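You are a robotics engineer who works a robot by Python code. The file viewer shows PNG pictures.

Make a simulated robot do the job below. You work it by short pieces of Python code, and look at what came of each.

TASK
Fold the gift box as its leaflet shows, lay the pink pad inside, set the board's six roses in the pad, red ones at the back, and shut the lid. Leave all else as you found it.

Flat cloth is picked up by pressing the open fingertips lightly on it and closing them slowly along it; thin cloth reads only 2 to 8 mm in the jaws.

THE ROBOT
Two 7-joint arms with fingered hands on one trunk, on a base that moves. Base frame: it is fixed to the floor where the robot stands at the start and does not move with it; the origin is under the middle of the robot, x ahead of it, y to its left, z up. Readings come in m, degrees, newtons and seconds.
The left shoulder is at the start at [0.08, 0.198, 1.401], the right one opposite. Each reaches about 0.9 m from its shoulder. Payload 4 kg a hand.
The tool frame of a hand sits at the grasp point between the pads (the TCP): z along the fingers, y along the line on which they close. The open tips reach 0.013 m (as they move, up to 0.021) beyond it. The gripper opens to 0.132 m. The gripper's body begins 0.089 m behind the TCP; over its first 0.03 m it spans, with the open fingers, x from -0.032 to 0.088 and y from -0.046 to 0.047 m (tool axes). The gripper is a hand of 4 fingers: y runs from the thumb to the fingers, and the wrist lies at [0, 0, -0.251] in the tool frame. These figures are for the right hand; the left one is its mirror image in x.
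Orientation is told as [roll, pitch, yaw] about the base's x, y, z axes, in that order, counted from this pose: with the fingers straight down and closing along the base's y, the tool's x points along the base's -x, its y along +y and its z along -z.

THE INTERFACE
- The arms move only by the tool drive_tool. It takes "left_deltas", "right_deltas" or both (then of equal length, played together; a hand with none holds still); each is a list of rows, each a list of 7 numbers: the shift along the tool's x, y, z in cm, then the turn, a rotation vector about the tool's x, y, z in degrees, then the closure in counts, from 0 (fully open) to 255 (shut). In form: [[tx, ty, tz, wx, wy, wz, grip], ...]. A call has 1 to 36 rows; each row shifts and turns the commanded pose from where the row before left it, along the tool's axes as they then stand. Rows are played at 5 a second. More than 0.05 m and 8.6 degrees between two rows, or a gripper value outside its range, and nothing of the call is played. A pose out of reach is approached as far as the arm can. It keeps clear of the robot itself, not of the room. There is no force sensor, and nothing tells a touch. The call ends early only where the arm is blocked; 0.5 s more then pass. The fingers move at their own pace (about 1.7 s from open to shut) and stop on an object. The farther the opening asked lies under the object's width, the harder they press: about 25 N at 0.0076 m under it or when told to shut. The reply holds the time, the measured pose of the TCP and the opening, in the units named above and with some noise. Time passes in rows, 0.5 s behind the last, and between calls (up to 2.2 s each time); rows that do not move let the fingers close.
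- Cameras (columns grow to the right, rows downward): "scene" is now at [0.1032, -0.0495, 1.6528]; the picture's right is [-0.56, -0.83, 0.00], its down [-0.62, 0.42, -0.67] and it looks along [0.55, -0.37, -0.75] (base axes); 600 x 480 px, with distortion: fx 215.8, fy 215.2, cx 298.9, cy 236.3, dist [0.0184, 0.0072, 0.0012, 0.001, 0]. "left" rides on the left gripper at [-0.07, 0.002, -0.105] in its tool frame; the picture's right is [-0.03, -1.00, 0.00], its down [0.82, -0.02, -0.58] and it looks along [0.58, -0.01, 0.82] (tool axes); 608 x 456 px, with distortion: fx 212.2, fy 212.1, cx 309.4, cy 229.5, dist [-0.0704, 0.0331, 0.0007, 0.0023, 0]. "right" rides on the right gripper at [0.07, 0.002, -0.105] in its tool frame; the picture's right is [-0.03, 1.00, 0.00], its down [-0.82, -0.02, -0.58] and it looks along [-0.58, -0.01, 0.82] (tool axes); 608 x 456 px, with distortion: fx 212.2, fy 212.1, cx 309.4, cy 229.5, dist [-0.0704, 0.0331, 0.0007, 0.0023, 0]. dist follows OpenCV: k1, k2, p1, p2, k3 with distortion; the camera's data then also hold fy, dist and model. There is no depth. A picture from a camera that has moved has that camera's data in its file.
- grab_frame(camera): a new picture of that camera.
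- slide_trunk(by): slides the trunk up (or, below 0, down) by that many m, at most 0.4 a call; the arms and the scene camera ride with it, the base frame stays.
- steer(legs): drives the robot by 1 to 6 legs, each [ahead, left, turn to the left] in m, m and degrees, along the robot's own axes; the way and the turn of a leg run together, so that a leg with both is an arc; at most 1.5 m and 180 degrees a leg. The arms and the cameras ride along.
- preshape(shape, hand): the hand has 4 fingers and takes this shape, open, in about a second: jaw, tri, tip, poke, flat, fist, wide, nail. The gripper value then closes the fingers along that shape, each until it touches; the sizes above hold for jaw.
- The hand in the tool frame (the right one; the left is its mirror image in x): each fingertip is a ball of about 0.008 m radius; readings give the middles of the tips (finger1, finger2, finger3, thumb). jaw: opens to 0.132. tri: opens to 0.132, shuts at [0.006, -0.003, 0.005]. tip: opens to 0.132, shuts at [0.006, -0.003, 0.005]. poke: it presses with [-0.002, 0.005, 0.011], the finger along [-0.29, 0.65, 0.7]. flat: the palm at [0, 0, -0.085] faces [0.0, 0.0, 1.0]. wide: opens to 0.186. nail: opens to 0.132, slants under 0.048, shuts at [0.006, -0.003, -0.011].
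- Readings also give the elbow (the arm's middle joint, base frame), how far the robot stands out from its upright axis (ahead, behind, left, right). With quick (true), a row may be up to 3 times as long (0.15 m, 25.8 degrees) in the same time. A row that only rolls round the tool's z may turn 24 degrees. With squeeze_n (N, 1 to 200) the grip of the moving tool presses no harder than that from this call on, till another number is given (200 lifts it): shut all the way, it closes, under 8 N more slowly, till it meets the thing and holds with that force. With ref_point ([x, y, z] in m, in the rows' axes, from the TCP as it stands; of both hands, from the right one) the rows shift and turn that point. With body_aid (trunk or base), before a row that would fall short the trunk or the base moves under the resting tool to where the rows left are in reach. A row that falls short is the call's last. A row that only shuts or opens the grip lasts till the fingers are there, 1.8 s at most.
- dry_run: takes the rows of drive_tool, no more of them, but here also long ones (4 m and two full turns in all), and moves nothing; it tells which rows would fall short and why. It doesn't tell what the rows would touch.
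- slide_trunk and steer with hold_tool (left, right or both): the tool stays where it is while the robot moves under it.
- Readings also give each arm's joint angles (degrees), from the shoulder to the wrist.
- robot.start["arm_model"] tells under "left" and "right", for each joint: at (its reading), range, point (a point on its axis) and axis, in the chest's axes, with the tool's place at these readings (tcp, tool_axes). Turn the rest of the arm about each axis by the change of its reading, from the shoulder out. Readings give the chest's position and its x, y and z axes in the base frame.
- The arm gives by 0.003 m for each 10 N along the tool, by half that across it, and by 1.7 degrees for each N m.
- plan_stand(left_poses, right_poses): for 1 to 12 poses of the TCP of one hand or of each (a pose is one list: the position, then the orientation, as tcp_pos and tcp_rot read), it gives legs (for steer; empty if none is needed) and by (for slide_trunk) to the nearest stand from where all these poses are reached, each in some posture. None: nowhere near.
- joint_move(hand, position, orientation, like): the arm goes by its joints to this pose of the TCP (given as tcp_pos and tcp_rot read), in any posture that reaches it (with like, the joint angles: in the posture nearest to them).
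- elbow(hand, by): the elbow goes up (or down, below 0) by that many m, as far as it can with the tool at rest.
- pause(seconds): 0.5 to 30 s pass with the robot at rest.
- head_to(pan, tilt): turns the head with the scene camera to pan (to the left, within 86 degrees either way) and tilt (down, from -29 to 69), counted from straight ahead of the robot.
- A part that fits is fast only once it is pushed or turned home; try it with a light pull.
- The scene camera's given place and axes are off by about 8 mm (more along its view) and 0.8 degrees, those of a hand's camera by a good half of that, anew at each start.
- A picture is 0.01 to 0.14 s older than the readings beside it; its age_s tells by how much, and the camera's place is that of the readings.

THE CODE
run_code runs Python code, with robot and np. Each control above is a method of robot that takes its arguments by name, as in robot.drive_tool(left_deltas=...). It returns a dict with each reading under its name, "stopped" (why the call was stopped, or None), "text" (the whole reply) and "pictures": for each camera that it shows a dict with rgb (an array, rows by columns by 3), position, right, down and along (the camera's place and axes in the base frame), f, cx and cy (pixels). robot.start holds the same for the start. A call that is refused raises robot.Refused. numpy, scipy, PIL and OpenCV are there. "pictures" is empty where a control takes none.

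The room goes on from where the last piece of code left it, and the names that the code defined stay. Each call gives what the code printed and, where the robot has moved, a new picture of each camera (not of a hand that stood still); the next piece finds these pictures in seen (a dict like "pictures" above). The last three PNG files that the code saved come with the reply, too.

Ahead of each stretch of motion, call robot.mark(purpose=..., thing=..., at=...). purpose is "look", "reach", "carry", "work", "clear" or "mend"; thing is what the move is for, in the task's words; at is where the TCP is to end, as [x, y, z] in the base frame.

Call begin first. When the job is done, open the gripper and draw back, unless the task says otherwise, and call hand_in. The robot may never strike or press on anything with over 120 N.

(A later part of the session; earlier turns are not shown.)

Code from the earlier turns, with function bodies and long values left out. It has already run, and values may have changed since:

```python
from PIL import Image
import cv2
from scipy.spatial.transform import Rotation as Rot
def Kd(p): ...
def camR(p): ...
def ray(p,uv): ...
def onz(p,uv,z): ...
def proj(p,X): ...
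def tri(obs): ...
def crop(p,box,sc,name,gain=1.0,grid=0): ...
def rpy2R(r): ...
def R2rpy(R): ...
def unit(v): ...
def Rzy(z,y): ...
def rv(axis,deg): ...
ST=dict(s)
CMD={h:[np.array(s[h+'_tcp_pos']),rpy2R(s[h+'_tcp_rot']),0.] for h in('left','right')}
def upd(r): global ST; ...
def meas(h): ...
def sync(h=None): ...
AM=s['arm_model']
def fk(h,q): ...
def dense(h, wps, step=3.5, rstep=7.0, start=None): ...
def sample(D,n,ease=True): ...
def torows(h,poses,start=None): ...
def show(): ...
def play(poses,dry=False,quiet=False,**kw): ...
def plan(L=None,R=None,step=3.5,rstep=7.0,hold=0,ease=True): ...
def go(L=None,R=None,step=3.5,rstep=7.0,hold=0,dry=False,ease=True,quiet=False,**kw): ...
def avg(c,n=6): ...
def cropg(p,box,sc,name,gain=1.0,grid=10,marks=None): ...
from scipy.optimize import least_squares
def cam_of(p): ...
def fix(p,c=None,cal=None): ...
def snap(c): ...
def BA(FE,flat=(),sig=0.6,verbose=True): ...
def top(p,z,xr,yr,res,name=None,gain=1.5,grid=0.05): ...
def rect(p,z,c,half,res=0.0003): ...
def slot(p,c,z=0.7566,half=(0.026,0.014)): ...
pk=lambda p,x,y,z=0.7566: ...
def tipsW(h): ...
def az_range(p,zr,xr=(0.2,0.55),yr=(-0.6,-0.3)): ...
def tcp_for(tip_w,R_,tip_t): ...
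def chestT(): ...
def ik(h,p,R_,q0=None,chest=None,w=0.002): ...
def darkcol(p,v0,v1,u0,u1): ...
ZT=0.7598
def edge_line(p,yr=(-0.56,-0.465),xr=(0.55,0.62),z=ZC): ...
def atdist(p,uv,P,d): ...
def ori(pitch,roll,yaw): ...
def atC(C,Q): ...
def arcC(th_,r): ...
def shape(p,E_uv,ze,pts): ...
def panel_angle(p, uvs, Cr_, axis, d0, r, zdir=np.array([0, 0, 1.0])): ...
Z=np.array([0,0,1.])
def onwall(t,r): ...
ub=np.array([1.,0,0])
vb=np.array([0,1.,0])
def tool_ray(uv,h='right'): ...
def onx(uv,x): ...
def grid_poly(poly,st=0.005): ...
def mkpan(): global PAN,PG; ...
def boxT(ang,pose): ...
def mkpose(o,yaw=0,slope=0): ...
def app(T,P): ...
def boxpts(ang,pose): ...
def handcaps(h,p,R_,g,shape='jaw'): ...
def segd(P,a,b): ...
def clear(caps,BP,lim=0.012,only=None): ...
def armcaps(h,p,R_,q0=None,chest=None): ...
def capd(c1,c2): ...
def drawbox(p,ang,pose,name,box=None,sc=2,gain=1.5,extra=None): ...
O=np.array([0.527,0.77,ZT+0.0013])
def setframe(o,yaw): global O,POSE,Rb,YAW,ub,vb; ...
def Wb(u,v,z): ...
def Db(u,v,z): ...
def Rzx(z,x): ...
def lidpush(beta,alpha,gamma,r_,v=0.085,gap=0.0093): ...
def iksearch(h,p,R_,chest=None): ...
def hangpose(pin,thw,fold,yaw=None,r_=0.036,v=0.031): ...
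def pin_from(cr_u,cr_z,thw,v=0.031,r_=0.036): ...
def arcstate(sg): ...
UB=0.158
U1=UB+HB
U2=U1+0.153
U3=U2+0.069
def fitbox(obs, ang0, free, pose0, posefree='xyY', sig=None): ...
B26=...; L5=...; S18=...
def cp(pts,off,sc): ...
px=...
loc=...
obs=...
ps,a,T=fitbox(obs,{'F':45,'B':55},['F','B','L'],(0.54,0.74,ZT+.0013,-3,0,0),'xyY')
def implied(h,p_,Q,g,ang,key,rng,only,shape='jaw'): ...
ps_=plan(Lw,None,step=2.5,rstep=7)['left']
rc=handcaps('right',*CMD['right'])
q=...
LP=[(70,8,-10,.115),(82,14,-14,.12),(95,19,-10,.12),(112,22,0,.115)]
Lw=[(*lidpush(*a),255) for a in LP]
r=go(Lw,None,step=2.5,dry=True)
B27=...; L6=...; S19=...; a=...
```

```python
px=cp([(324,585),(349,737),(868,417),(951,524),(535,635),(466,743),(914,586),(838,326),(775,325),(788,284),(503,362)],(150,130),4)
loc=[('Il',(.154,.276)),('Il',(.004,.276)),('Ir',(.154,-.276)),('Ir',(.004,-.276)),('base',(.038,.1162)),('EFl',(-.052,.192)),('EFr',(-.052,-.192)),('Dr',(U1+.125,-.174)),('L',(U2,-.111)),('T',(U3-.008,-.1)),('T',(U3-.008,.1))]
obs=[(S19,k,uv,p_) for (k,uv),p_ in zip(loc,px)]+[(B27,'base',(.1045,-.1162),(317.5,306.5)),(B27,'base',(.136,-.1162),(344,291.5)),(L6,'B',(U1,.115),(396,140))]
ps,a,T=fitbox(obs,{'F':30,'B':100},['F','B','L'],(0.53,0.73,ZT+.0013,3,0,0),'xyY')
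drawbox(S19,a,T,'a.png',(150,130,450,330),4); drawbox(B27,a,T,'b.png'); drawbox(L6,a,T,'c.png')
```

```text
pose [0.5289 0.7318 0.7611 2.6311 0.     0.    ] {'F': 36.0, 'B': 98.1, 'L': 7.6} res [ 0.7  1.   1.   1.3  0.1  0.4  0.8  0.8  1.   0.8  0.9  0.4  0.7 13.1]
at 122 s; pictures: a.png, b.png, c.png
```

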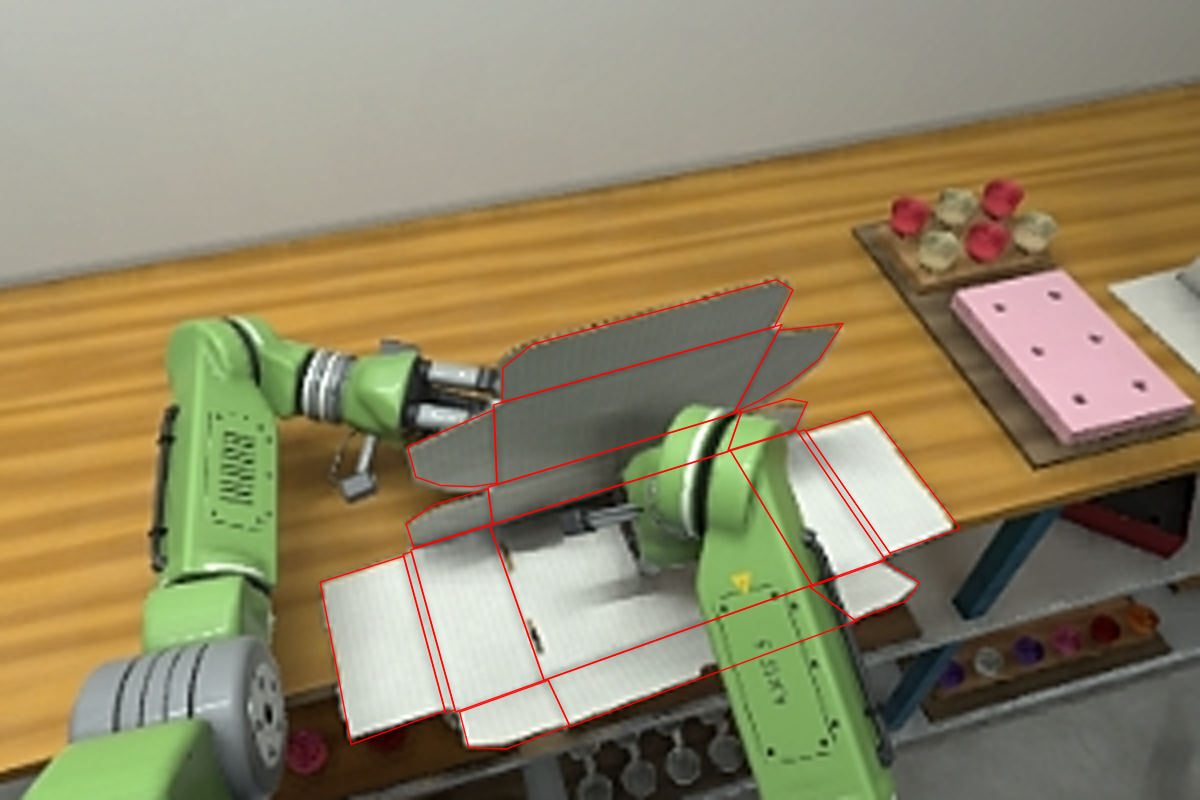

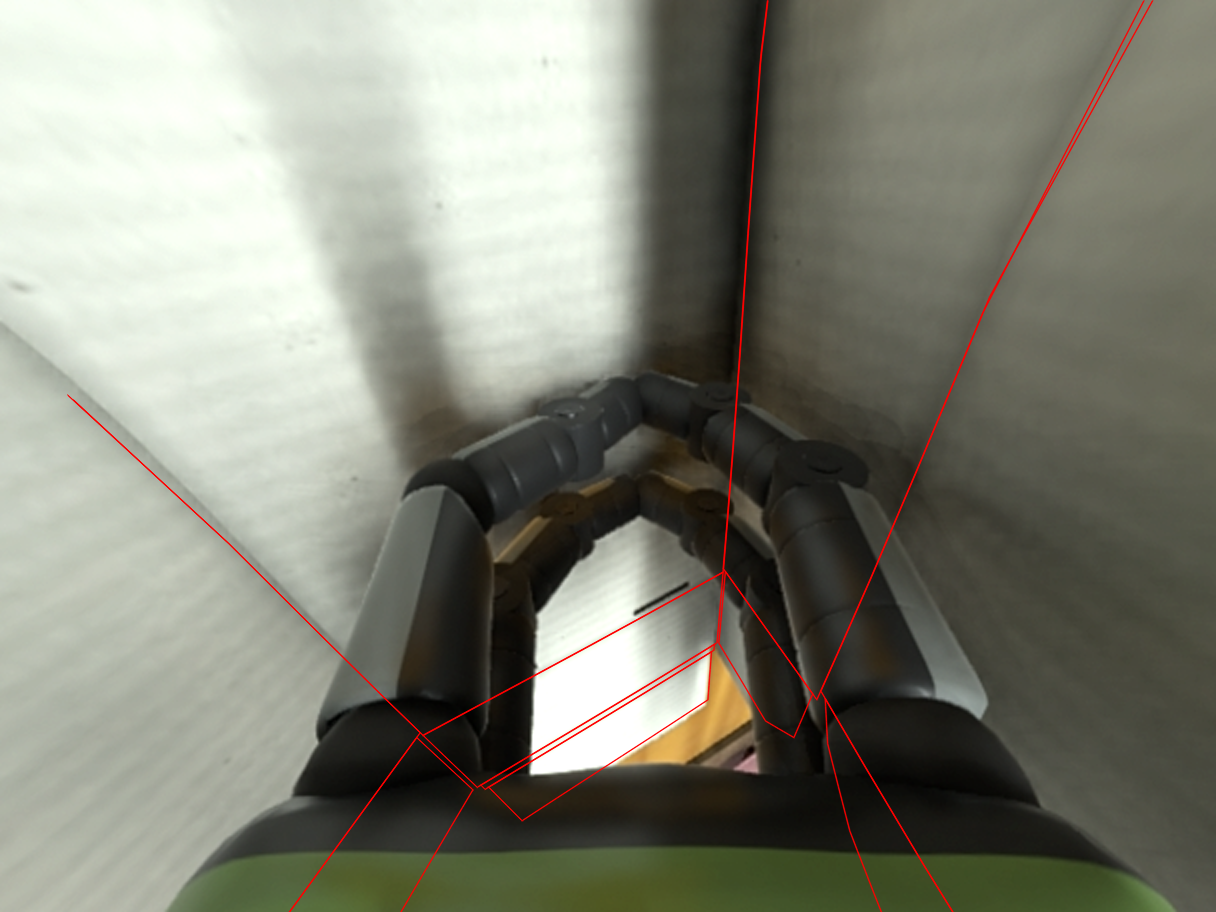

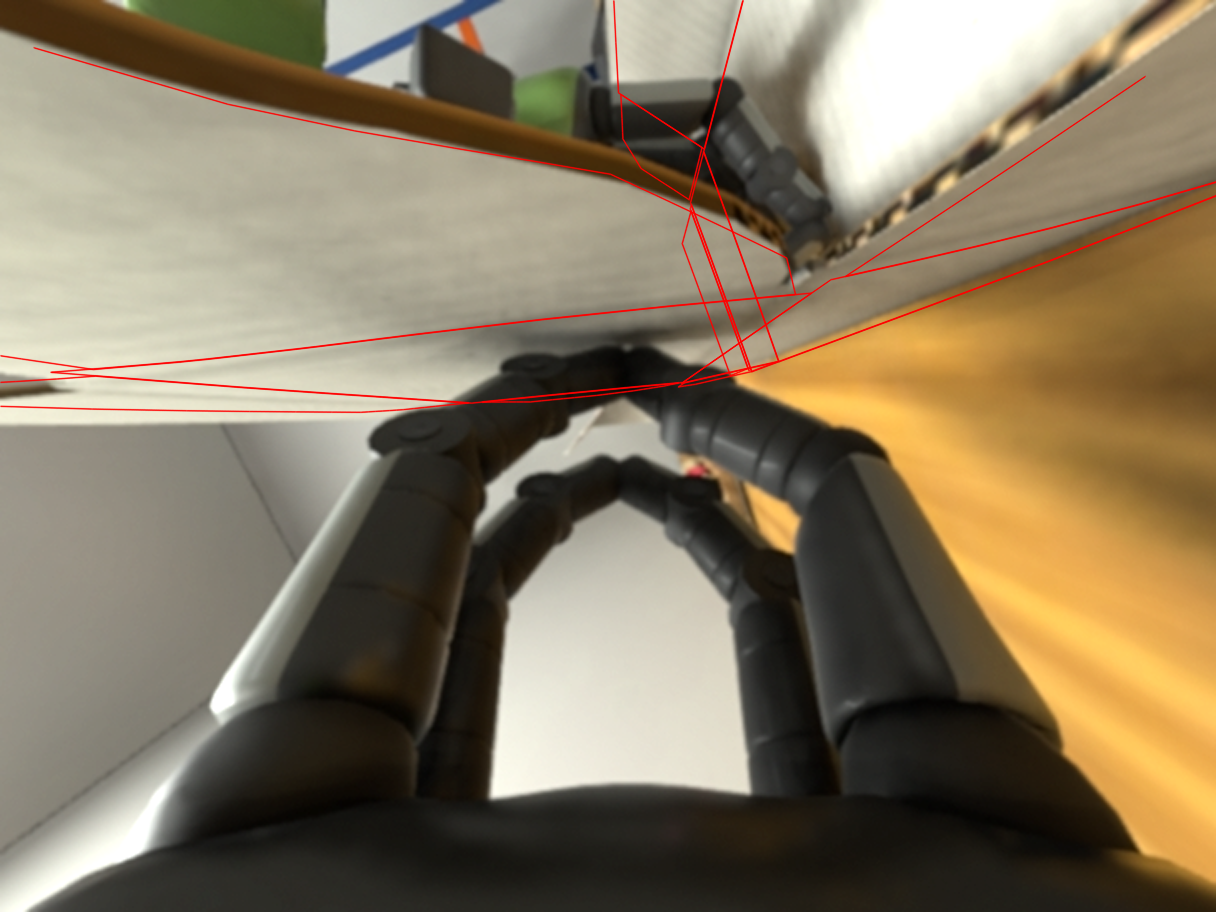

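```python
setframe([0.5289,0.7318,ZT+0.0013],2.6)
import inspect
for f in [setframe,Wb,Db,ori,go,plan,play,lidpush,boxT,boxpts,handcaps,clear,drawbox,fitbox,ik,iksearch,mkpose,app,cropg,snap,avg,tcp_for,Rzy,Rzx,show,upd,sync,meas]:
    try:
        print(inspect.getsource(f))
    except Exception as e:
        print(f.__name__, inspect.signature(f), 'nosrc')
print(PAN)
```

```text
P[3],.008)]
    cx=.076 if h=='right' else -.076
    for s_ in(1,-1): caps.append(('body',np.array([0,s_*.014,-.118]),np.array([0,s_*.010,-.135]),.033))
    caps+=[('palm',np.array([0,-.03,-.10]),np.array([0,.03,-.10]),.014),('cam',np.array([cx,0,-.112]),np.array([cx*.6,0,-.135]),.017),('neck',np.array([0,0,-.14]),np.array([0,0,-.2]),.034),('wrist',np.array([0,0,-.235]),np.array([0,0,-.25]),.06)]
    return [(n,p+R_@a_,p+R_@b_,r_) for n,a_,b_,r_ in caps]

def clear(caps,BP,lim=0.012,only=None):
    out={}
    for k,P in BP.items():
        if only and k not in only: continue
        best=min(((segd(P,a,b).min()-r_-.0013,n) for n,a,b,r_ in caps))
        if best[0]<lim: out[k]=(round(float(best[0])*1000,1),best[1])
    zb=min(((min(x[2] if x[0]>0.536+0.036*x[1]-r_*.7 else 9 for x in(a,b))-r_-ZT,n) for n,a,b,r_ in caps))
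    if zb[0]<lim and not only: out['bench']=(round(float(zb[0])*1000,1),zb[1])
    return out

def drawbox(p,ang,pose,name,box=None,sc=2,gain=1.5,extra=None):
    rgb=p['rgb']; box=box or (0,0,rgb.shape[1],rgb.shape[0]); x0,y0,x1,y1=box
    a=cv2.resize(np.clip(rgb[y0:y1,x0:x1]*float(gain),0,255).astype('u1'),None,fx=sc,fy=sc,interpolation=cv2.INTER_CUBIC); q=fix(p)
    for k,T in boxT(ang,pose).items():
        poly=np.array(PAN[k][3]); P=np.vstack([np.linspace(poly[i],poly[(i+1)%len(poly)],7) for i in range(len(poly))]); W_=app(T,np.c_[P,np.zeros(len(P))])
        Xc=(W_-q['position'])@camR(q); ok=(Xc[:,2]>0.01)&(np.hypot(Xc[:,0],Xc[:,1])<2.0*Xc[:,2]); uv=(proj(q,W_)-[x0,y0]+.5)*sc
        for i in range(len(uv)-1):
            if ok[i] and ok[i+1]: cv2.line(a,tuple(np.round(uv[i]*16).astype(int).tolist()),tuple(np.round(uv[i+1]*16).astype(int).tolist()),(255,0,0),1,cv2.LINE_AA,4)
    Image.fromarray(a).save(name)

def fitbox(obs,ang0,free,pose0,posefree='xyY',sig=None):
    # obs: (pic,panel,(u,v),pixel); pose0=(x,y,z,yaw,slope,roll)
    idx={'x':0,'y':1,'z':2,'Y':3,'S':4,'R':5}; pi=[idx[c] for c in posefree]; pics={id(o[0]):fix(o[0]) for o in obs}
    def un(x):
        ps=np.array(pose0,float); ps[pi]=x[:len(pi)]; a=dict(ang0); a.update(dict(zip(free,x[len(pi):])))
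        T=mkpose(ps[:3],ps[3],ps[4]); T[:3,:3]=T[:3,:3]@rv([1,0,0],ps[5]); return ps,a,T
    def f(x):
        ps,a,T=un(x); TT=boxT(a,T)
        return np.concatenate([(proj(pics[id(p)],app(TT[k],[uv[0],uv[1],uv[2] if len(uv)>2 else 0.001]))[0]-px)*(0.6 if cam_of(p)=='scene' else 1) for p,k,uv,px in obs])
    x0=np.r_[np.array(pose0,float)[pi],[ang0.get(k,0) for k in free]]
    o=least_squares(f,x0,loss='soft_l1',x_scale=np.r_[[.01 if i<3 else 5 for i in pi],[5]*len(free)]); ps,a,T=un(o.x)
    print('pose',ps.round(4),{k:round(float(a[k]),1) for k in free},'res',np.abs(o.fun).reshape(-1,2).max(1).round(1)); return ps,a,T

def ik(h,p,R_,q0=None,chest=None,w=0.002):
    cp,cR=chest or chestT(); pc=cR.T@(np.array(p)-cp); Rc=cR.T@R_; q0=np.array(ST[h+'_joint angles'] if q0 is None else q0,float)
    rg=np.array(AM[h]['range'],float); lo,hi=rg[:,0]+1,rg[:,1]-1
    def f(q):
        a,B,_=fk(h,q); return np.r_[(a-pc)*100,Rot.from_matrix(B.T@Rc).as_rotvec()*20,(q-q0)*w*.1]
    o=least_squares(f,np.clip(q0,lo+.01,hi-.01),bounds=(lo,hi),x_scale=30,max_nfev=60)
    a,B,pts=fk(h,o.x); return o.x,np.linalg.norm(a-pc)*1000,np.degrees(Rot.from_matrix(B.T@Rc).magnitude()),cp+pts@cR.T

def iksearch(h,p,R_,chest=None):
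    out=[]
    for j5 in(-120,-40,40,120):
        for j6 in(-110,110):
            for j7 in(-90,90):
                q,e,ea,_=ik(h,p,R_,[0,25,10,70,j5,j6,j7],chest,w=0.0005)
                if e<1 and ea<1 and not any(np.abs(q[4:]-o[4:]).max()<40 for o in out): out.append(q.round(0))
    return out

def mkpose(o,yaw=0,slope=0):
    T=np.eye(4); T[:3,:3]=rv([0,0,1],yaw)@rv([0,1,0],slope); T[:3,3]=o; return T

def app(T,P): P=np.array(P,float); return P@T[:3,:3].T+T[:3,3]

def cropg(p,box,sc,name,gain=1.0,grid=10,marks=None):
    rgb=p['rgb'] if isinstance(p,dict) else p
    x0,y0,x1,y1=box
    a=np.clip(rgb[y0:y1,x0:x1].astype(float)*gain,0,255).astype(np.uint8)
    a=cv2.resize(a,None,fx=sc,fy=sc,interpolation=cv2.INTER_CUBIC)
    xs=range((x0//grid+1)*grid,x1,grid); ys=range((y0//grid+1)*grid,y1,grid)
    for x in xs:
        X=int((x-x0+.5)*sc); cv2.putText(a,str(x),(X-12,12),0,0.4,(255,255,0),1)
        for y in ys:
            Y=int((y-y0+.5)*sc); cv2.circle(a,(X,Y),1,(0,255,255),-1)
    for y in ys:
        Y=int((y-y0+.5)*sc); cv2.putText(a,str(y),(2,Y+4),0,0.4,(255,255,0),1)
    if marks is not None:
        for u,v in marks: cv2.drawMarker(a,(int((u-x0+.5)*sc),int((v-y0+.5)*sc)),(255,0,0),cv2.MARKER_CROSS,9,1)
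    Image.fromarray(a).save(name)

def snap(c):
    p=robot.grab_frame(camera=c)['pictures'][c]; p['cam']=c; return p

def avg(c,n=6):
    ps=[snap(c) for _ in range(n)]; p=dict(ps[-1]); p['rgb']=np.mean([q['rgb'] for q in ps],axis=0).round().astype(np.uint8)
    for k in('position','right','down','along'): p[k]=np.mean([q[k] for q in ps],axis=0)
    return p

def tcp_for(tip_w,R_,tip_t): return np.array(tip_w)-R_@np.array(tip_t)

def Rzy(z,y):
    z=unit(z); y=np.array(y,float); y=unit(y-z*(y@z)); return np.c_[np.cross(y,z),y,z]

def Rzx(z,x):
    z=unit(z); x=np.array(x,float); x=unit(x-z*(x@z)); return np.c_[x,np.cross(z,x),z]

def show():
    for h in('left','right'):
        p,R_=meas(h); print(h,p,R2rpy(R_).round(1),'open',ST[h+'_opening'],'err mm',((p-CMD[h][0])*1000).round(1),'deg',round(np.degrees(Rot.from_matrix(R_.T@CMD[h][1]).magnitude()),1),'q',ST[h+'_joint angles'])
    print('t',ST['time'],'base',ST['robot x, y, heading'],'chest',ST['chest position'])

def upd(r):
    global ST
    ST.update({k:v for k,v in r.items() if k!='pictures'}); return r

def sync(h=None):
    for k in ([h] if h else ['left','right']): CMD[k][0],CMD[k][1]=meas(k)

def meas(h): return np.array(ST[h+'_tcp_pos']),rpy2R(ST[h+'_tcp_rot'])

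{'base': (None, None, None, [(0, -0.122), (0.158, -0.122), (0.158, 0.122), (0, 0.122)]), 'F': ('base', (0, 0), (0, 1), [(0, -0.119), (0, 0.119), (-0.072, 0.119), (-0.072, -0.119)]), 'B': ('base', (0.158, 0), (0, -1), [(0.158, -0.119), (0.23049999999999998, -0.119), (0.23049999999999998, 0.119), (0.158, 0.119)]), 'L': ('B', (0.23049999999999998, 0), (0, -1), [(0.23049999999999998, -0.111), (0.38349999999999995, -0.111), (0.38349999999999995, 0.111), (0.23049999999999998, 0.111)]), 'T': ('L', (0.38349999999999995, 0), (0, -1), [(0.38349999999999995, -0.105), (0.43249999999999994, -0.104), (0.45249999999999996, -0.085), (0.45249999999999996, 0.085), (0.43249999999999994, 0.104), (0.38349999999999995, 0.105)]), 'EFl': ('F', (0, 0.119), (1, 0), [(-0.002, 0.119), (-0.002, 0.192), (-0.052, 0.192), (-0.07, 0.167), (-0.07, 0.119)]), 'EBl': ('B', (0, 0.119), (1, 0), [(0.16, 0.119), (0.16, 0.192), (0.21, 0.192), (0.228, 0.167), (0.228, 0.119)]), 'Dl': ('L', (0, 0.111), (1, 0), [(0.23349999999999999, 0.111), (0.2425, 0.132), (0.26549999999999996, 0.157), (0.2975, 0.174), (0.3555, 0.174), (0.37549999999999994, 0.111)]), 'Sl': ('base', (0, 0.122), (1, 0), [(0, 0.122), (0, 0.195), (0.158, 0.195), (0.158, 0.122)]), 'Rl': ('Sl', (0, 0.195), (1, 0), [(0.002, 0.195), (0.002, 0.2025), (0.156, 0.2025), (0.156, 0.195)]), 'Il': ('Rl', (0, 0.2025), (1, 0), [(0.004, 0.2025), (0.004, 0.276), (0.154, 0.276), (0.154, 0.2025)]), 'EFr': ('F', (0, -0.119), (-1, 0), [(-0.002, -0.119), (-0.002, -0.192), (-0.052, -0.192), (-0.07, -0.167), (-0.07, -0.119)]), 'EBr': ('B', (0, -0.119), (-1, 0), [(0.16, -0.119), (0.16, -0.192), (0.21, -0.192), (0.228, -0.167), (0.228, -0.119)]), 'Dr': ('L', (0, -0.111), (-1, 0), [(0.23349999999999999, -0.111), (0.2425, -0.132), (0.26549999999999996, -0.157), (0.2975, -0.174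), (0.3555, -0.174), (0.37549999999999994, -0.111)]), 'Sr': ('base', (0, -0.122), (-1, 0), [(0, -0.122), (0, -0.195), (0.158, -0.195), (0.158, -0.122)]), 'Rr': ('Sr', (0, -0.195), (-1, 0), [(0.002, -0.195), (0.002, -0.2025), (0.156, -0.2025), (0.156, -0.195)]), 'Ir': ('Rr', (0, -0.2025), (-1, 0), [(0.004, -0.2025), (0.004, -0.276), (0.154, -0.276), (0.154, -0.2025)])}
at 122 s; pictures: none, as the robot has not moved
```

```python
ps=avg('scene',4); pl=avg('left',3); pr=avg('right',3)
Image.fromarray(cv2.resize(ps['rgb'],None,fx=2,fy=2,interpolation=cv2.INTER_CUBIC)).save('s.png')
Image.fromarray(cv2.resize(pl['rgb'],None,fx=1.5,fy=1.5,interpolation=cv2.INTER_CUBIC)).save('l.png')
Image.fromarray(cv2.resize(pr['rgb'],None,fx=1.5,fy=1.5,interpolation=cv2.INTER_CUBIC)).save('r.png')
show()
```

```text
left [0.6872 0.8118 0.8761] [ 81.2  20.5 151.4] open 0.0 err mm [-1.3 -0.5 -2.1] deg 0.3 q [12.2, 30.8, 8.7, 55.5, 138.4, -142.0, -52.9]
right [0.6324 0.7235 0.7772] [ 28.1  -0.1 -92.7] open 0.0003 err mm [ 0.3 -1.3  4.6] deg 0.1 q [-20.0, -10.6, 40.6, 89.0, 142.0, 110.8, 147.7]
t 122.1 base [0.1332, 0.9281, -18.4] chest [0.1331, 0.9318, 1.174]
at 122 s; pictures: s.png, l.png, r.png
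```

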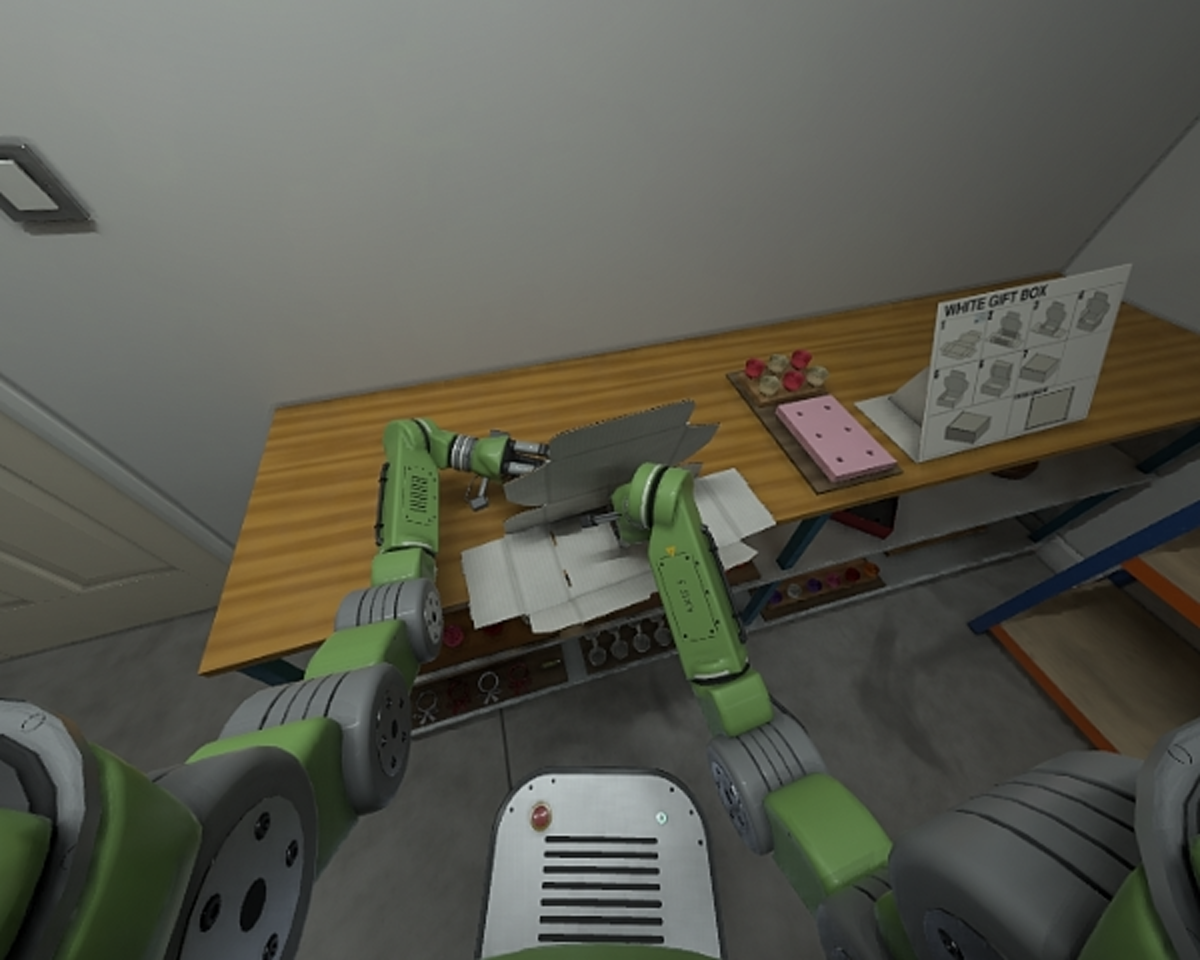

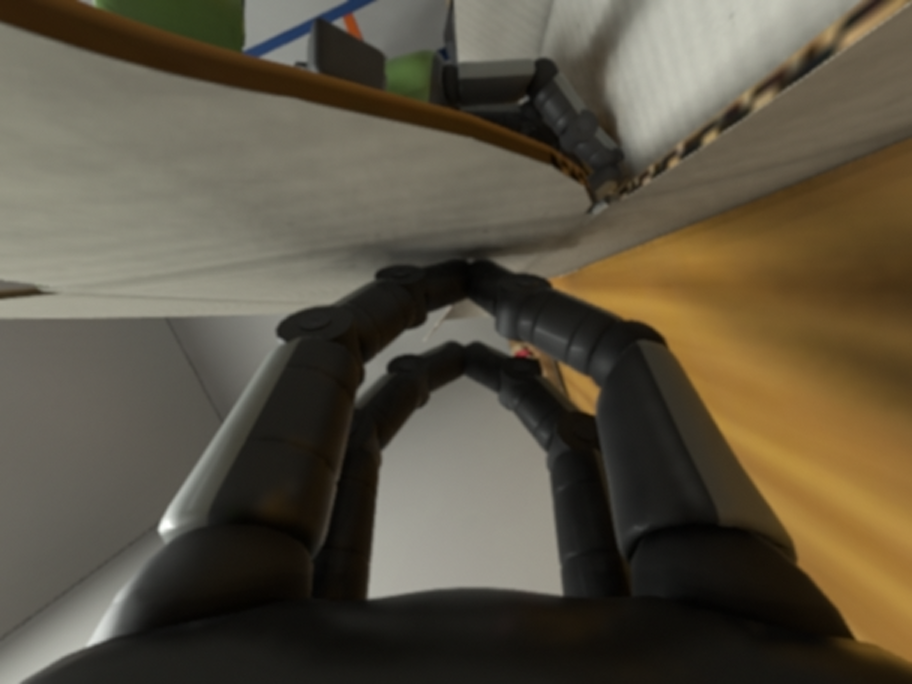

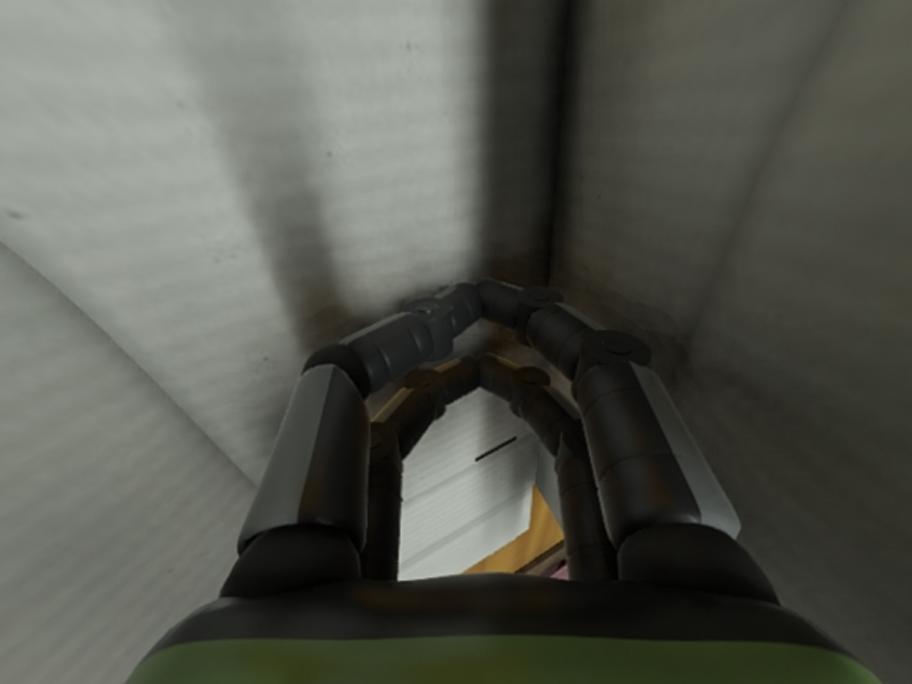

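```python
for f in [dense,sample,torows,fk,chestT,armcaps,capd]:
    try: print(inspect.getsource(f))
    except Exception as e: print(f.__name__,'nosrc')
for h in ('left','right'):
    print(h,{k:(np.round(v,3).tolist() if not isinstance(v,str) else v) for k,v in AM[h].items()})
def toB(p): return (np.array(p)-O)@POSE[:3,:3]
for h in('left','right'): print(h,toB(meas(h)[0]).round(4),toB(CMD[h][0]).round(4),'\n',toB(tipsW(h)).round(4))
print(ST.keys())
```

```text
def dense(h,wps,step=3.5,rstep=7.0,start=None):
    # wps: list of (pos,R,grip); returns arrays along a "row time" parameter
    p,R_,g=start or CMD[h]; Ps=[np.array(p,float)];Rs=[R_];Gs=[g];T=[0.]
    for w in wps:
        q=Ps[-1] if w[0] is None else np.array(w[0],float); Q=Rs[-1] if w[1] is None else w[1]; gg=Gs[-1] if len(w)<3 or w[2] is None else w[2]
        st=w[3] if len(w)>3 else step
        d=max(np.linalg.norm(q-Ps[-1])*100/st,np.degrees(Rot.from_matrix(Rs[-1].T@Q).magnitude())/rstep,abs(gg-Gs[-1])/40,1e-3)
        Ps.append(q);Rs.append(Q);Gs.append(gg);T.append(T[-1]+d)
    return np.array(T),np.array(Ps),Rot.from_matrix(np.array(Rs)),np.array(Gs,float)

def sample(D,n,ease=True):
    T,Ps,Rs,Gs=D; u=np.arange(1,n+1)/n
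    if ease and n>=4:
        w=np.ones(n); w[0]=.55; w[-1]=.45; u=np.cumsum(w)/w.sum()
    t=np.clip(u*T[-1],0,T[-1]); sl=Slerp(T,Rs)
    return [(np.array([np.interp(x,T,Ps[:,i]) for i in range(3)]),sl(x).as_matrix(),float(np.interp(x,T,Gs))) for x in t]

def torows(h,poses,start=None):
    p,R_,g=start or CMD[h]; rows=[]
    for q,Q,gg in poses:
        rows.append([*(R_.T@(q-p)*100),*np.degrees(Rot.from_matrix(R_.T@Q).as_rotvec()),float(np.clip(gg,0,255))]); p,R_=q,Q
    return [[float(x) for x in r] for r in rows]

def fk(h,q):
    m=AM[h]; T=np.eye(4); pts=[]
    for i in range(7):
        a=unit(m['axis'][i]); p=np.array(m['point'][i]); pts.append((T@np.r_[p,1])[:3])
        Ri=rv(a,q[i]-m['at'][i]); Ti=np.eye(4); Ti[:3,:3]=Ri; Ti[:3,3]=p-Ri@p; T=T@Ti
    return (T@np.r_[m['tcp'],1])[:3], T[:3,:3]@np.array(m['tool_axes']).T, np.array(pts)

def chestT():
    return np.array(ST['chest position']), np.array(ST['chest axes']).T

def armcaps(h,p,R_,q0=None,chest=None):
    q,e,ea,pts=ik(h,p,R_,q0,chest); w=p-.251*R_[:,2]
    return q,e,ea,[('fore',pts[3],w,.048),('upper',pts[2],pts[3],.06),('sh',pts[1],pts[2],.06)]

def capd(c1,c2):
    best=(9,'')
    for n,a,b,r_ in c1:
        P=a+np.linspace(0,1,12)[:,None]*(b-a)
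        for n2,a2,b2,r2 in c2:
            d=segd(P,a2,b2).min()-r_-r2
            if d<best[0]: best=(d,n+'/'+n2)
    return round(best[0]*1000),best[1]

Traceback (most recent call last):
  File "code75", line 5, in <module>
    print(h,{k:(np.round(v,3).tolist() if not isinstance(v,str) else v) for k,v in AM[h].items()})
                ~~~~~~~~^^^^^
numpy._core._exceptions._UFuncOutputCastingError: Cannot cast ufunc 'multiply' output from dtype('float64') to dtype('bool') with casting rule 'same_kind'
at 122 s; pictures: none, as the robot has not moved
```

```python
print(AM['left']); print(AM['right'])
def toB(p): return (np.array(p)-O)@POSE[:3,:3]
for h in('left','right'): print(h,toB(meas(h)[0]).round(4),toB(CMD[h][0]).round(4),'\n',toB(tipsW(h)).round(4), '\n',(POSE[:3,:3].T@CMD[h][1]).round(2))
print(list(ST.keys()))
print(ST['text'])
```

```text
{'at': [-34.86, 4.36, 43.76, 65.98, 117.02, 151.36, -118.1], 'range': [[-107.0, 107.0], [-66.0, 124.0], [-26.0, 95.0], [2.0, 147.0], [-164.0, 164.0], [-164.0, 164.0], [-172.0, 172.0]], 'point': [[0.078, 0.1989, 0.1001], [0.0781, 0.1988, 0.0001], [0.0888, 0.1914, -0.1674], [0.2113, 0.1061, -0.2524], [0.2965, 0.0467, -0.2453], [0.4518, -0.0614, -0.1602], [0.4519, -0.0615, -0.2302]], 'axis': [[-0.0013, 0.0009, 1.0], [-0.5716, -0.8205, 0.0], [-0.5716, -0.8205, 0.0], [-0.5716, -0.8205, 0.0], [-0.7484, 0.5214, -0.4099], [-0.4089, 0.7643, 0.4986], [-0.0018, 0.0011, 1.0]], 'slides': [False, False, False, False, False, False, False], 'tcp': [0.4522, -0.0617, -0.4116], 'tool_axes': [[-1.0, -0.0001, -0.0018], [-0.0001, 1.0, -0.0011], [0.0018, -0.0011, -1.0]]}
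{'at': [45.35, -41.09, 55.81, 103.14, 106.74, 162.93, -28.61], 'range': [[-107.0, 107.0], [-66.0, 124.0], [-26.0, 95.0], [2.0, 147.0], [-164.0, 164.0], [-164.0, 164.0], [-172.0, 172.0]], 'point': [[0.078, -0.1961, 0.1005], [0.0781, -0.1962, 0.0004], [0.0007, -0.1178, -0.1263], [0.0554, -0.1731, -0.2795], [0.1279, -0.2465, -0.2655], [0.2567, -0.3769, -0.1683], [0.2568, -0.377, -0.2383]], 'axis': [[0.0013, -0.0009, -1.0], [-0.7114, -0.7028, -0.0003], [-0.7114, -0.7028, -0.0003], [-0.7114, -0.7028, -0.0003], [0.6207, -0.6285, 0.4687], [0.7612, -0.4155, -0.498], [0.0023, -0.0011, -1.0]], 'slides': [False, False, False, False, False, False, False], 'tcp': [0.2573, -0.3772, -0.4196], 'tool_axes': [[-1.0, 0.0003, -0.0023], [0.0003, 1.0, -0.0011], [0.0023, -0.0011, -1.0]]}
left [0.1618 0.0727 0.115 ] [0.1631 0.0732 0.1171] 
 [[0.143  0.0779 0.1123]
 [0.1716 0.0599 0.1253]
 [0.1759 0.059  0.1163]
 [0.1476 0.0779 0.1035]] 
 [[ 0.8  -0.37 -0.47]
 [-0.49  0.05 -0.87]
 [ 0.35  0.93 -0.14]]
right [ 0.103  -0.013   0.0161] [ 0.1028 -0.0116  0.0115] 
 [[ 0.1125  0.0045  0.0133]
 [ 0.1088 -0.0317  0.0138]
 [ 0.1005 -0.0311  0.0113]
 [ 0.1035  0.0047  0.0119]] 
 [[ 0.09  0.88  0.47]
 [ 1.   -0.08 -0.04]
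 [ 0.    0.47 -0.88]]
['stopped', 'text', 'time', 'left_tcp_pos', 'left_tcp_rot', 'left_opening', 'left_shape', 'left_fingertips', 'left_joint angles', 'left_elbow', 'right_tcp_pos', 'right_tcp_rot', 'right_opening', 'right_shape', 'right_fingertips', 'right_joint angles', 'right_elbow', 'trunk travel left (down, up)', 'robot x, y, heading', 'stands out', 'chest position', 'chest axes', 'head pan, tilt', 'pictures', 'arm_model', "left joints allow a turn about the tool's z of", "right joints allow a turn about the tool's z of"]
time: 122.1
left_tcp_pos: [0.6872, 0.8118, 0.8761]
left_tcp_rot: [81.2, 20.5, 151.4]
left_opening: 0.0
left_shape: jaw
left_fingertips: [[-0.0185, 0.0048, 0.0046], [0.0177, 0.0052, 0.0051], [0.0184, -0.0048, 0.0052], [-0.0179, -0.0051, 0.0037]]
left_joint angles: [12.2, 30.8, 8.7, 55.5, 138.4, -142.0, -52.9]
left_elbow: [0.4868, 1.0707, 0.9256]
right_tcp_pos: [0.6324, 0.7235, 0.7772]
right_tcp_rot: [28.1, -0.1, -92.7]
right_opening: 0.0003
right_shape: jaw
right_fingertips: [[0.0183, 0.0056, 0.0061], [-0.0181, 0.0055, 0.0056], [-0.0183, -0.003, 0.0039], [0.0177, -0.003, 0.0031]]
right_joint angles: [-20.0, -10.6, 40.6, 89.0, 142.0, 110.8, 147.7]
right_elbow: [0.2273, 0.7238, 0.8818]
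left joints allow a turn about the tool's z of: [120.0, -240.0]
trunk travel left (down, up): [-0.581, 0.259]
robot x, y, heading: [0.1332, 0.9281, -18.4]
stands out: [0.66, 0.275, 0.366, 0.284]
chest position: [0.1331, 0.9318, 1.174]
chest axes: [[0.9489, -0.3155, -0.0018], [0.3155, 0.9489, -0.0007], [0.0019, 0.0001, 1.0]]
head pan, tilt: [0.0, 50.0]
at 122 s; pictures: none, as the robot has not moved
```

```python
p0,R0,_=CMD['right']
tipc=p0+R0@np.array([0,-0.004,0.004])
def rpose(pitch,yaw=0):
    Q=rv(Z,yaw)@rv(vb,-(pitch-28))@R0
    return tipc-Q@np.array([0,-0.004,0.004]),Q
for pitch in (28,40,48,55,60):
    p,Q=rpose(pitch); q,e,ea,ac=armcaps('right',p,Q)
    caps=handcaps('right',p+Z*0.0045,Q,255)
    print(pitch,q.round(0),round(e,1),round(ea,1))
    for B in(125,132,138,144):
        BP=boxpts({'F':33,'B':B,'L':3},POSE); print('    B',B,clear(caps+ac,BP,0.012))
for beta,al,ga,r_,v in [(105,24,0,.113,.08),(115,28,5,.105,.07),(125,33,10,.095,.055),(135,36,15,.088,.04),(142,38,20,.085,.03)]:
    p,Q=lidpush(beta,al,ga,r_,v); q,e,ea,ac=armcaps('left',p,Q)
    print(beta,toB(p).round(3),q.round(0),round(e,1),round(ea,1),clear(handcaps('left',p,Q,255)+ac,boxpts({'F':33,'B':beta-1,'L':3},POSE),0.012))
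```

```text
28 [-20. -10.  40.  89. 142. 110. 148.] 0.0 0.0
    B 125 {'base': (-1.4, '+t3'), 'B': (-10.1, '-f2'), 'L': (-30.8, 'body'), 'T': (-56.9, 'wrist'), 'bench': (1.1, '+t3')}
    B 132 {'base': (-1.4, '+t3'), 'B': (-9.2, '+f2'), 'L': (-32.5, 'body'), 'T': (-40.8, 'fore'), 'bench': (1.1, '+t3')}
    B 138 {'base': (-1.4, '+t3'), 'B': (-8.9, '+f2'), 'L': (-27.0, 'body'), 'T': (-27.4, 'fore'), 'bench': (1.1, '+t3')}
    B 144 {'base': (-1.4, '+t3'), 'B': (-8.3, '+f3'), 'L': (-12.9, 'palm'), 'T': (-11.2, 'fore'), 'bench': (1.1, '+t3')}
40 [-20. -17.  35.  98. 152.  91. 157.] 0.0 0.0
    B 125 {'base': (-1.9, '-t3'), 'B': (-4.0, '+f2'), 'L': (-11.2, '+f1'), 'T': (-15.2, 'wrist'), 'bench': (0.2, '-t3')}
    B 132 {'base': (-1.9, '-t3'), 'B': (-9.7, '+f2'), 'L': (-26.3, 'body'), 'T': (-50.8, 'wrist'), 'bench': (0.2, '-t3')}
    B 138 {'base': (-1.9, '-t3'), 'B': (-9.6, '+f2'), 'L': (-34.6, 'neck'), 'T': (-42.7, 'wrist'), 'bench': (0.2, '-t3')}
    B 144 {'base': (-1.9, '-t3'), 'B': (-8.2, '+f3'), 'L': (-33.4, 'body'), 'T': (-20.0, 'fore'), 'bench': (0.2, '-t3')}
48 [-20. -21.  31. 103. 157.  76. 163.] 0.0 0.0
    B 125 {'base': (-3.9, '-t2'), 'B': (2.1, '+f2'), 'L': (-6.2, '+f1'), 'bench': (-1.5, '-t2')}
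    B 132 {'base': (-3.9, '-t2'), 'B': (-6.2, '+f2'), 'L': (-11.6, '-f1'), 'T': (-16.7, 'wrist'), 'bench': (-1.5, '-t2')}
    B 138 {'base': (-3.9, '-t2'), 'B': (-9.4, '+f2'), 'L': (-27.2, 'body'), 'T': (-47.1, 'wrist'), 'bench': (-1.5, '-t2')}
    B 144 {'base': (-3.9, '-t2'), 'B': (-8.6, '-f2'), 'L': (-34.0, 'neck'), 'T': (-45.3, 'wrist'), 'bench': (-1.5, '-t2')}
55 [-20. -24.  28. 104. 162.  62. 168.] 0.0 0.0
    B 125 {'base': (-6.9, '-t2'), 'B': (7.0, '+f2'), 'L': (0.0, '+f1'), 'bench': (-4.5, '-t2')}
    B 132 {'base': (-6.9, '-t2'), 'B': (-1.6, '+f2'), 'L': (-11.2, '+f1'), 'bench': (-4.5, '-t2')}
    B 138 {'base': (-6.9, '-t2'), 'B': (-8.7, '+f2'), 'L': (-12.4, 'body'), 'T': (-17.6, 'wrist'), 'bench': (-4.5, '-t2')}
    B 144 {'base': (-6.9, '-t2'), 'B': (-9.2, '-f2'), 'L': (-30.0, 'body'), 'T': (-48.2, 'wrist'), 'bench': (-4.5, '-t2')}
60 [-20.  -6. -12. 126. 163.  57. 170.] 0.2 0.1
    B 125 {'base': (-9.4, '-t1'), 'B': (10.2, '+f2'), 'L': (5.0, '+f1'), 'bench': (-8.2, '-t1')}
    B 132 {'base': (-9.4, '-t1'), 'B': (1.4, '+f2'), 'L': (-7.2, '+f1'), 'bench': (-8.2, '-t1')}
    B 138 {'base': (-9.4, '-t1'), 'B': (-5.9, '+f2'), 'L': (-11.5, '-f1'), 'T': (3.1, 'wrist'), 'bench': (-8.2, '-t1')}
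    B 144 {'base': (-9.4, '-t1'), 'B': (-9.4, '-f2'), 'L': (-20.0, 'body'), 'T': (-27.2, 'wrist'), 'bench': (-8.2, '-t1')}
105 [0.156 0.077 0.116] [  13.   24.   11.   62.  136. -135.  -48.] 0.0 0.0 {'B': (11.7, '-t2'), 'L': (0.2, '-t3'), 'Dl': (9.6, '-t2')}
115 [0.138 0.066 0.107] [  11.   25.    9.   62.  137. -138.  -58.] 0.0 0.0 {'B': (7.4, '-t2'), 'L': (-0.4, '-t3')}
125 [0.125 0.049 0.094] [   8.   28.    8.   59.  136. -142.  -67.] 0.0 0.0 {'B': (4.7, '-t3'), 'L': (-0.7, '-t3'), 'EBl': (7.6, 'cam')}
135 [0.114 0.034 0.082] [   5.   30.    7.   60.  132. -143.  -78.] 0.0 0.0 {'B': (1.6, '-t3'), 'L': (-0.6, '-t3'), 'EBl': (11.9, 'cam')}
142 [0.105 0.023 0.075] [   3.   31.    6.   60.  130. -145.  -85.] 0.0 0.0 {'B': (0.2, '-t3'), 'L': (-0.9, '-t3')}
at 122 s; pictures: none, as the robot has not moved
```

```python
def sideR(h,p,yaw=0):
    s=1 if h=='left' else -1; a=np.radians(p)
    z=Db(0,-s*np.cos(a),-np.sin(a)); return rv(Z,yaw)@Rzy(z,ub)
def chestAt(x,y,hd,z): return np.array([x,y+0.003,z]),rv(Z,hd)
for cx_,cz in[(0.13,1.174),(0.10,1.10),(0.16,1.10),(0.20,1.10),(0.20,1.174)]:
    ch=chestAt(cx_,0.715,0,cz); print('chest',cx_,cz)
    for h,s in(('right',-1),):
        for (u,v,z,p) in[(0.079,.2,.032,12),(0.079,.08,.032,12),(0.10,0.0,.015,50),(0.079,.12,.06,90),(0.079,.15,.07,60)]:
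            print('  ',h,(u,v,z,p),[q.astype(int).tolist() for q in iksearch(h,Wb(u,s*v,z),sideR(h,p),ch)])
```

```text
chest 0.13 1.174
   right (0.079, 0.2, 0.032, 12) [[29, 12, 56, 3, 130, -152, 36]]
   right (0.079, 0.08, 0.032, 12) [[15, 10, 10, 73, -154, 138, 127], [15, -6, 73, 5, 119, -129, 24]]
   right (0.1, 0.0, 0.015, 50) [[-7, 23, -9, 102, 94, -136, 72]]
   right (0.079, 0.12, 0.06, 90) [[-13, -16, 82, 48, 64, -152, 74], [-13, -12, 74, 56, 107, 163, 117]]
   right (0.079, 0.15, 0.07, 60) [[8, -14, 75, 53, 100, -156, 70], [8, -11, 68, 60, 140, 163, 111]]
chest 0.1 1.1
   right (0.079, 0.2, 0.032, 12) [[27, 14, 63, 3, 140, -158, 51]]
   right (0.079, 0.08, 0.032, 12) [[14, 14, 14, 75, -152, 140, 137], [14, -3, 80, 3, 123, -131, 35]]
   right (0.1, 0.0, 0.015, 50) [[-7, 28, 1, 96, 107, -151, 89], [-7, 23, 10, 91, 163, 149, 145]]
   right (0.079, 0.12, 0.06, 90) [[-12, -4, 94, 27, 69, -158, 79], [-12, -4, 91, 30, 107, 163, 116]]
   right (0.079, 0.15, 0.07, 60) [[8, -6, 93, 26, 99, -155, 69], [8, -5, 87, 34, 140, 163, 112]]
chest 0.16 1.1
   right (0.079, 0.2, 0.032, 12) []
   right (0.079, 0.08, 0.032, 12) [[16, 3, 17, 88, -154, 145, 137], [16, -24, 94, 12, 126, -135, 39]]
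   right (0.1, 0.0, 0.015, 50) [[-8, -15, 68, 63, 93, -136, 72], [-8, 3, 31, 92, 161, 152, 145]]
   right (0.079, 0.12, 0.06, 90) []
   right (0.079, 0.15, 0.07, 60) []
chest 0.2 1.1
   right (0.079, 0.2, 0.032, 12) []
   right (0.079, 0.08, 0.032, 12) [[18, -4, 17, 96, -156, 149, 135], [18, -37, 94, 28, 130, -140, 45]]
   right (0.1, 0.0, 0.015, 50) [[-8, -19, 61, 80, 99, -142, 81], [-8, 4, 18, 109, 154, 162, 141]]
   right (0.079, 0.12, 0.06, 90) []
   right (0.079, 0.15, 0.07, 60) []
chest 0.2 1.174
   right (0.079, 0.2, 0.032, 12) []
   right (0.079, 0.08, 0.032, 12) [[18, -3, 12, 87, -158, 145, 125], [18, -28, 91, 7, 120, -132, 24]]
   right (0.1, 0.0, 0.015, 50) [[-8, 0, 15, 104, 95, -138, 76]]
   right (0.079, 0.12, 0.06, 90) [[-16, -38, 94, 59, 64, -153, 77], [-16, -34, 87, 65, 107, 163, 120]]
   right (0.079, 0.15, 0.07, 60) [[10, -37, 88, 62, 101, -157, 69], [10, -34, 83, 66, 140, 163, 109]]
at 122 s; pictures: none, as the robot has not moved
```

```python
def wingR(h,p,yaw=0):
    # pointing inward, pitched down p, closing axis in the v-z plane, camera to the front; yaw>0 turns it to point backward (+u)
    s=1 if h=='left' else -1; a=np.radians(p)
    z=Db(0,-s*np.cos(a),-np.sin(a)); return rv(Z,s*yaw)@Rzx(z,s*ub)
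def margin(h,q):
    rg=np.array(AM[h]['range'],float); return np.minimum(q-rg[:,0],rg[:,1]-q)
def ikm(h,p,Q,ch,q0):
    # ik that seeks room to the joint limits
    cp,cR=ch; pc=cR.T@(np.array(p)-cp); Rc=cR.T@Q; rg=np.array(AM[h]['range'],float)
    def f(q):
        a,B,_=fk(h,q); m=np.minimum(q-rg[:,0],rg[:,1]-q); return np.r_[(a-pc)*300,Rot.from_matrix(B.T@Rc).as_rotvec()*60,0.02*np.maximum(0,25-m)]
    o=least_squares(f,np.clip(q0,rg[:,0]+.1,rg[:,1]-.1),bounds=(rg[:,0],rg[:,1]),x_scale=30,max_nfev=60); a,B,_=fk(h,o.x)
    return o.x,np.linalg.norm(a-pc)*1000+np.degrees(Rot.from_matrix(B.T@Rc).magnitude())
tests=[('Fpush0',Wb(-.065,.03,.025),wingR('left',10,30)),('Fpush1',Wb(.04,.03,.06),wingR('left',45,25)),('ear0',Wb(.079,.2,.032),sideR('left',14)),('ear1',Wb(.079,.08,.032),sideR('left',14)),('hold',Wb(.09,.02,.015),sideR('left',55)),
 ('lift0',Wb(-.006,.25,-.015),wingR('left',10,25)),('lift1',Wb(.079,.135,.09),wingR('left',10,0)),('roll1',Wb(.079,.10,.07),wingR('left',60,0)),('roll2',Wb(.079,.12,.04),wingR('left',90,0))]
for cx_,cz in[(0.05,1.12),(0.10,1.12),(0.10,1.20),(0.15,1.20),(0.15,1.28),(0.20,1.28),(0.10,1.26)]:
    ch=chestAt(cx_,0.715,2.6,cz); ch=(Wb(0,0,0)+ub*(cx_-0.529)+Z*(cz-O[2]),rv(Z,2.6)); print('chest',cx_,cz)
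    for n,p,Q in tests:
        q,e=ikm('left',p,Q,ch,np.array([0,20,20,55,125,-140,-53.]))
        print('   ',n,q.round(0).astype(int).tolist(),'err',round(e,1),'m',int(margin('left',q).min()))
```

```text
chest 0.05 1.12
    Fpush0 [12, -26, 8, 120, 102, -90, -47] err 0.0 m 26
    Fpush1 [-1, 0, 29, 102, 88, -131, 4] err 0.0 m 33
    ear0 [27, 26, 35, 23, 136, -153, 51] err 0.0 m 11
    ear1 [15, 14, 32, 47, 126, -133, 49] err 0.0 m 30
    hold [-4, 11, 48, 53, 86, -134, 66] err 0.0 m 29
    lift0 [44, -6, 34, 62, 133, -139, -39] err 0.0 m 24
    lift1 [21, 14, 52, 26, 137, -144, -35] err 0.0 m 19
    roll1 [3, 5, 76, 33, 91, -146, -22] err 0.0 m 18
    roll2 [-9, 6, 78, 28, 59, -146, -22] err 0.0 m 17
chest 0.1 1.12
    Fpush0 [16, -39, 15, 122, 105, -93, -51] err 0.0 m 24
    Fpush1 [-1, -22, 52, 98, 85, -126, -1] err 0.0 m 37
    ear0 [30, 9, 58, 17, 141, -160, 56] err 0.1 m 4
    ear1 [16, -4, 53, 44, 127, -136, 50] err 0.0 m 28
    hold [-4, -2, 55, 62, 90, -139, 72] err 0.0 m 24
    lift0 [49, -26, 72, 35, 133, -145, -47] err 0.0 m 18
    lift1 [23, -3, 70, 25, 141, -149, -31] err 0.0 m 14
    roll1 [4, -10, 84, 43, 98, -153, -14] err 0.0 m 10
    roll2 [-10, -9, 88, 36, 65, -153, -15] err 0.0 m 7
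chest 0.1 1.2
    Fpush0 [16, -31, 4, 113, 107, -90, -66] err 0.0 m 29
    Fpush1 [-1, -9, 17, 112, 79, -117, -11] err 0.0 m 34
    ear0 [30, 19, 33, 23, 129, -151, 39] err 0.0 m 13
    ear1 [16, 3, 40, 38, 120, -130, 35] err 0.0 m 33
    hold [-4, 1, 40, 66, 80, -126, 58] err 0.0 m 37
    lift0 [49, -14, 53, 31, 125, -139, -62] err 0.0 m 25
    lift1 [23, 3, 53, 26, 134, -145, -45] err 0.0 m 19
    roll1 [4, -11, 70, 50, 85, -139, -29] err 0.0 m 24
    roll2 [-10, -10, 71, 48, 54, -141, -25] err 0.0 m 23
chest 0.15 1.2
    Fpush0 [22, -37, -1, 119, 111, -97, -68] err 0.0 m 25
    Fpush1 [-2, -18, 18, 121, 79, -117, -11] err 0.0 m 26
    ear0 [33, 3, 54, 18, 134, -158, 43] err 0.0 m 6
    ear1 [18, -3, 29, 63, 127, -137, 46] err 0.0 m 26
    hold [-5, -6, 35, 83, 85, -132, 65] err 0.0 m 31
    lift0 [55, -24, 66, 24, 127, -148, -61] err 0.0 m 15
    lift1 [26, -12, 69, 25, 137, -150, -42] err 0.0 m 13
    roll1 [4, -24, 74, 62, 90, -145, -24] err 0.0 m 19
    roll2 [-12, -23, 76, 59, 58, -146, -20] err 0.0 m 18
chest 0.15 1.28
    Fpush0 [22, -32, -1, 101, 112, -95, -82] err 0.0 m 25
    Fpush1 [-2, -16, 7, 116, 71, -101, -28] err 0.0 m 31
    ear0 [33, 19, 21, 24, 120, -146, 24] err 0.0 m 17
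    ear1 [18, 5, 18, 50, 117, -129, 26] err 0.0 m 34
    hold [-5, -3, 25, 78, 74, -116, 48] err 0.0 m 47
    lift0 [56, -6, 36, 27, 118, -140, -76] err 0.0 m 24
    lift1 [26, -1, 48, 26, 128, -144, -57] err 0.0 m 20
    roll1 [4, -10, 38, 81, 85, -139, -30] err 0.0 m 24
    roll2 [-12, -11, 42, 77, 53, -139, -25] err 0.0 m 24
chest 0.2 1.28
    Fpush0 [37, -38, -1, 103, 114, -112, -80] err 0.0 m 24
    Fpush1 [-2, -26, 8, 122, 70, -99, -30] err 0.0 m 24
    ear0 [37, 3, 42, 20, 123, -153, 27] err 0.0 m 10
    ear1 [21, -5, 21, 61, 121, -135, 31] err 0.0 m 29
    hold [-6, -11, 23, 89, 75, -118, 51] err 0.0 m 45
    lift0 [63, -14, 47, 22, 119, -150, -74] err 0.0 m 14
    lift1 [29, -16, 63, 24, 131, -149, -55] err 0.0 m 14
    roll1 [5, -24, 47, 86, 85, -139, -31] err 0.0 m 24
    roll2 [-13, -24, 49, 83, 53, -139, -23] err 0.0 m 24
chest 0.1 1.26
    Fpush0 [16, -28, 3, 100, 109, -88, -77] err 0.0 m 29
    Fpush1 [-1, -10, 13, 107, 73, -105, -24] err 0.0 m 38
    ear0 [30, 38, 1, 27, 118, -141, 21] err 0.0 m 23
    ear1 [16, 15, 20, 38, 116, -126, 23] err 0.0 m 36
    hold [-4, 2, 34, 61, 73, -115, 46] err 0.0 m 49
    lift0 [49, 4, 14, 48, 122, -137, -67] err 0.0 m 27
    lift1 [23, 12, 36, 27, 128, -140, -56] err 0.0 m 23
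    roll1 [4, 0, 38, 71, 85, -139, -30] err 0.0 m 25
    roll2 [-10, -1, 42, 67, 53, -139, -26] err 0.0 m 24
at 122 s; pictures: none, as the robot has not moved
```

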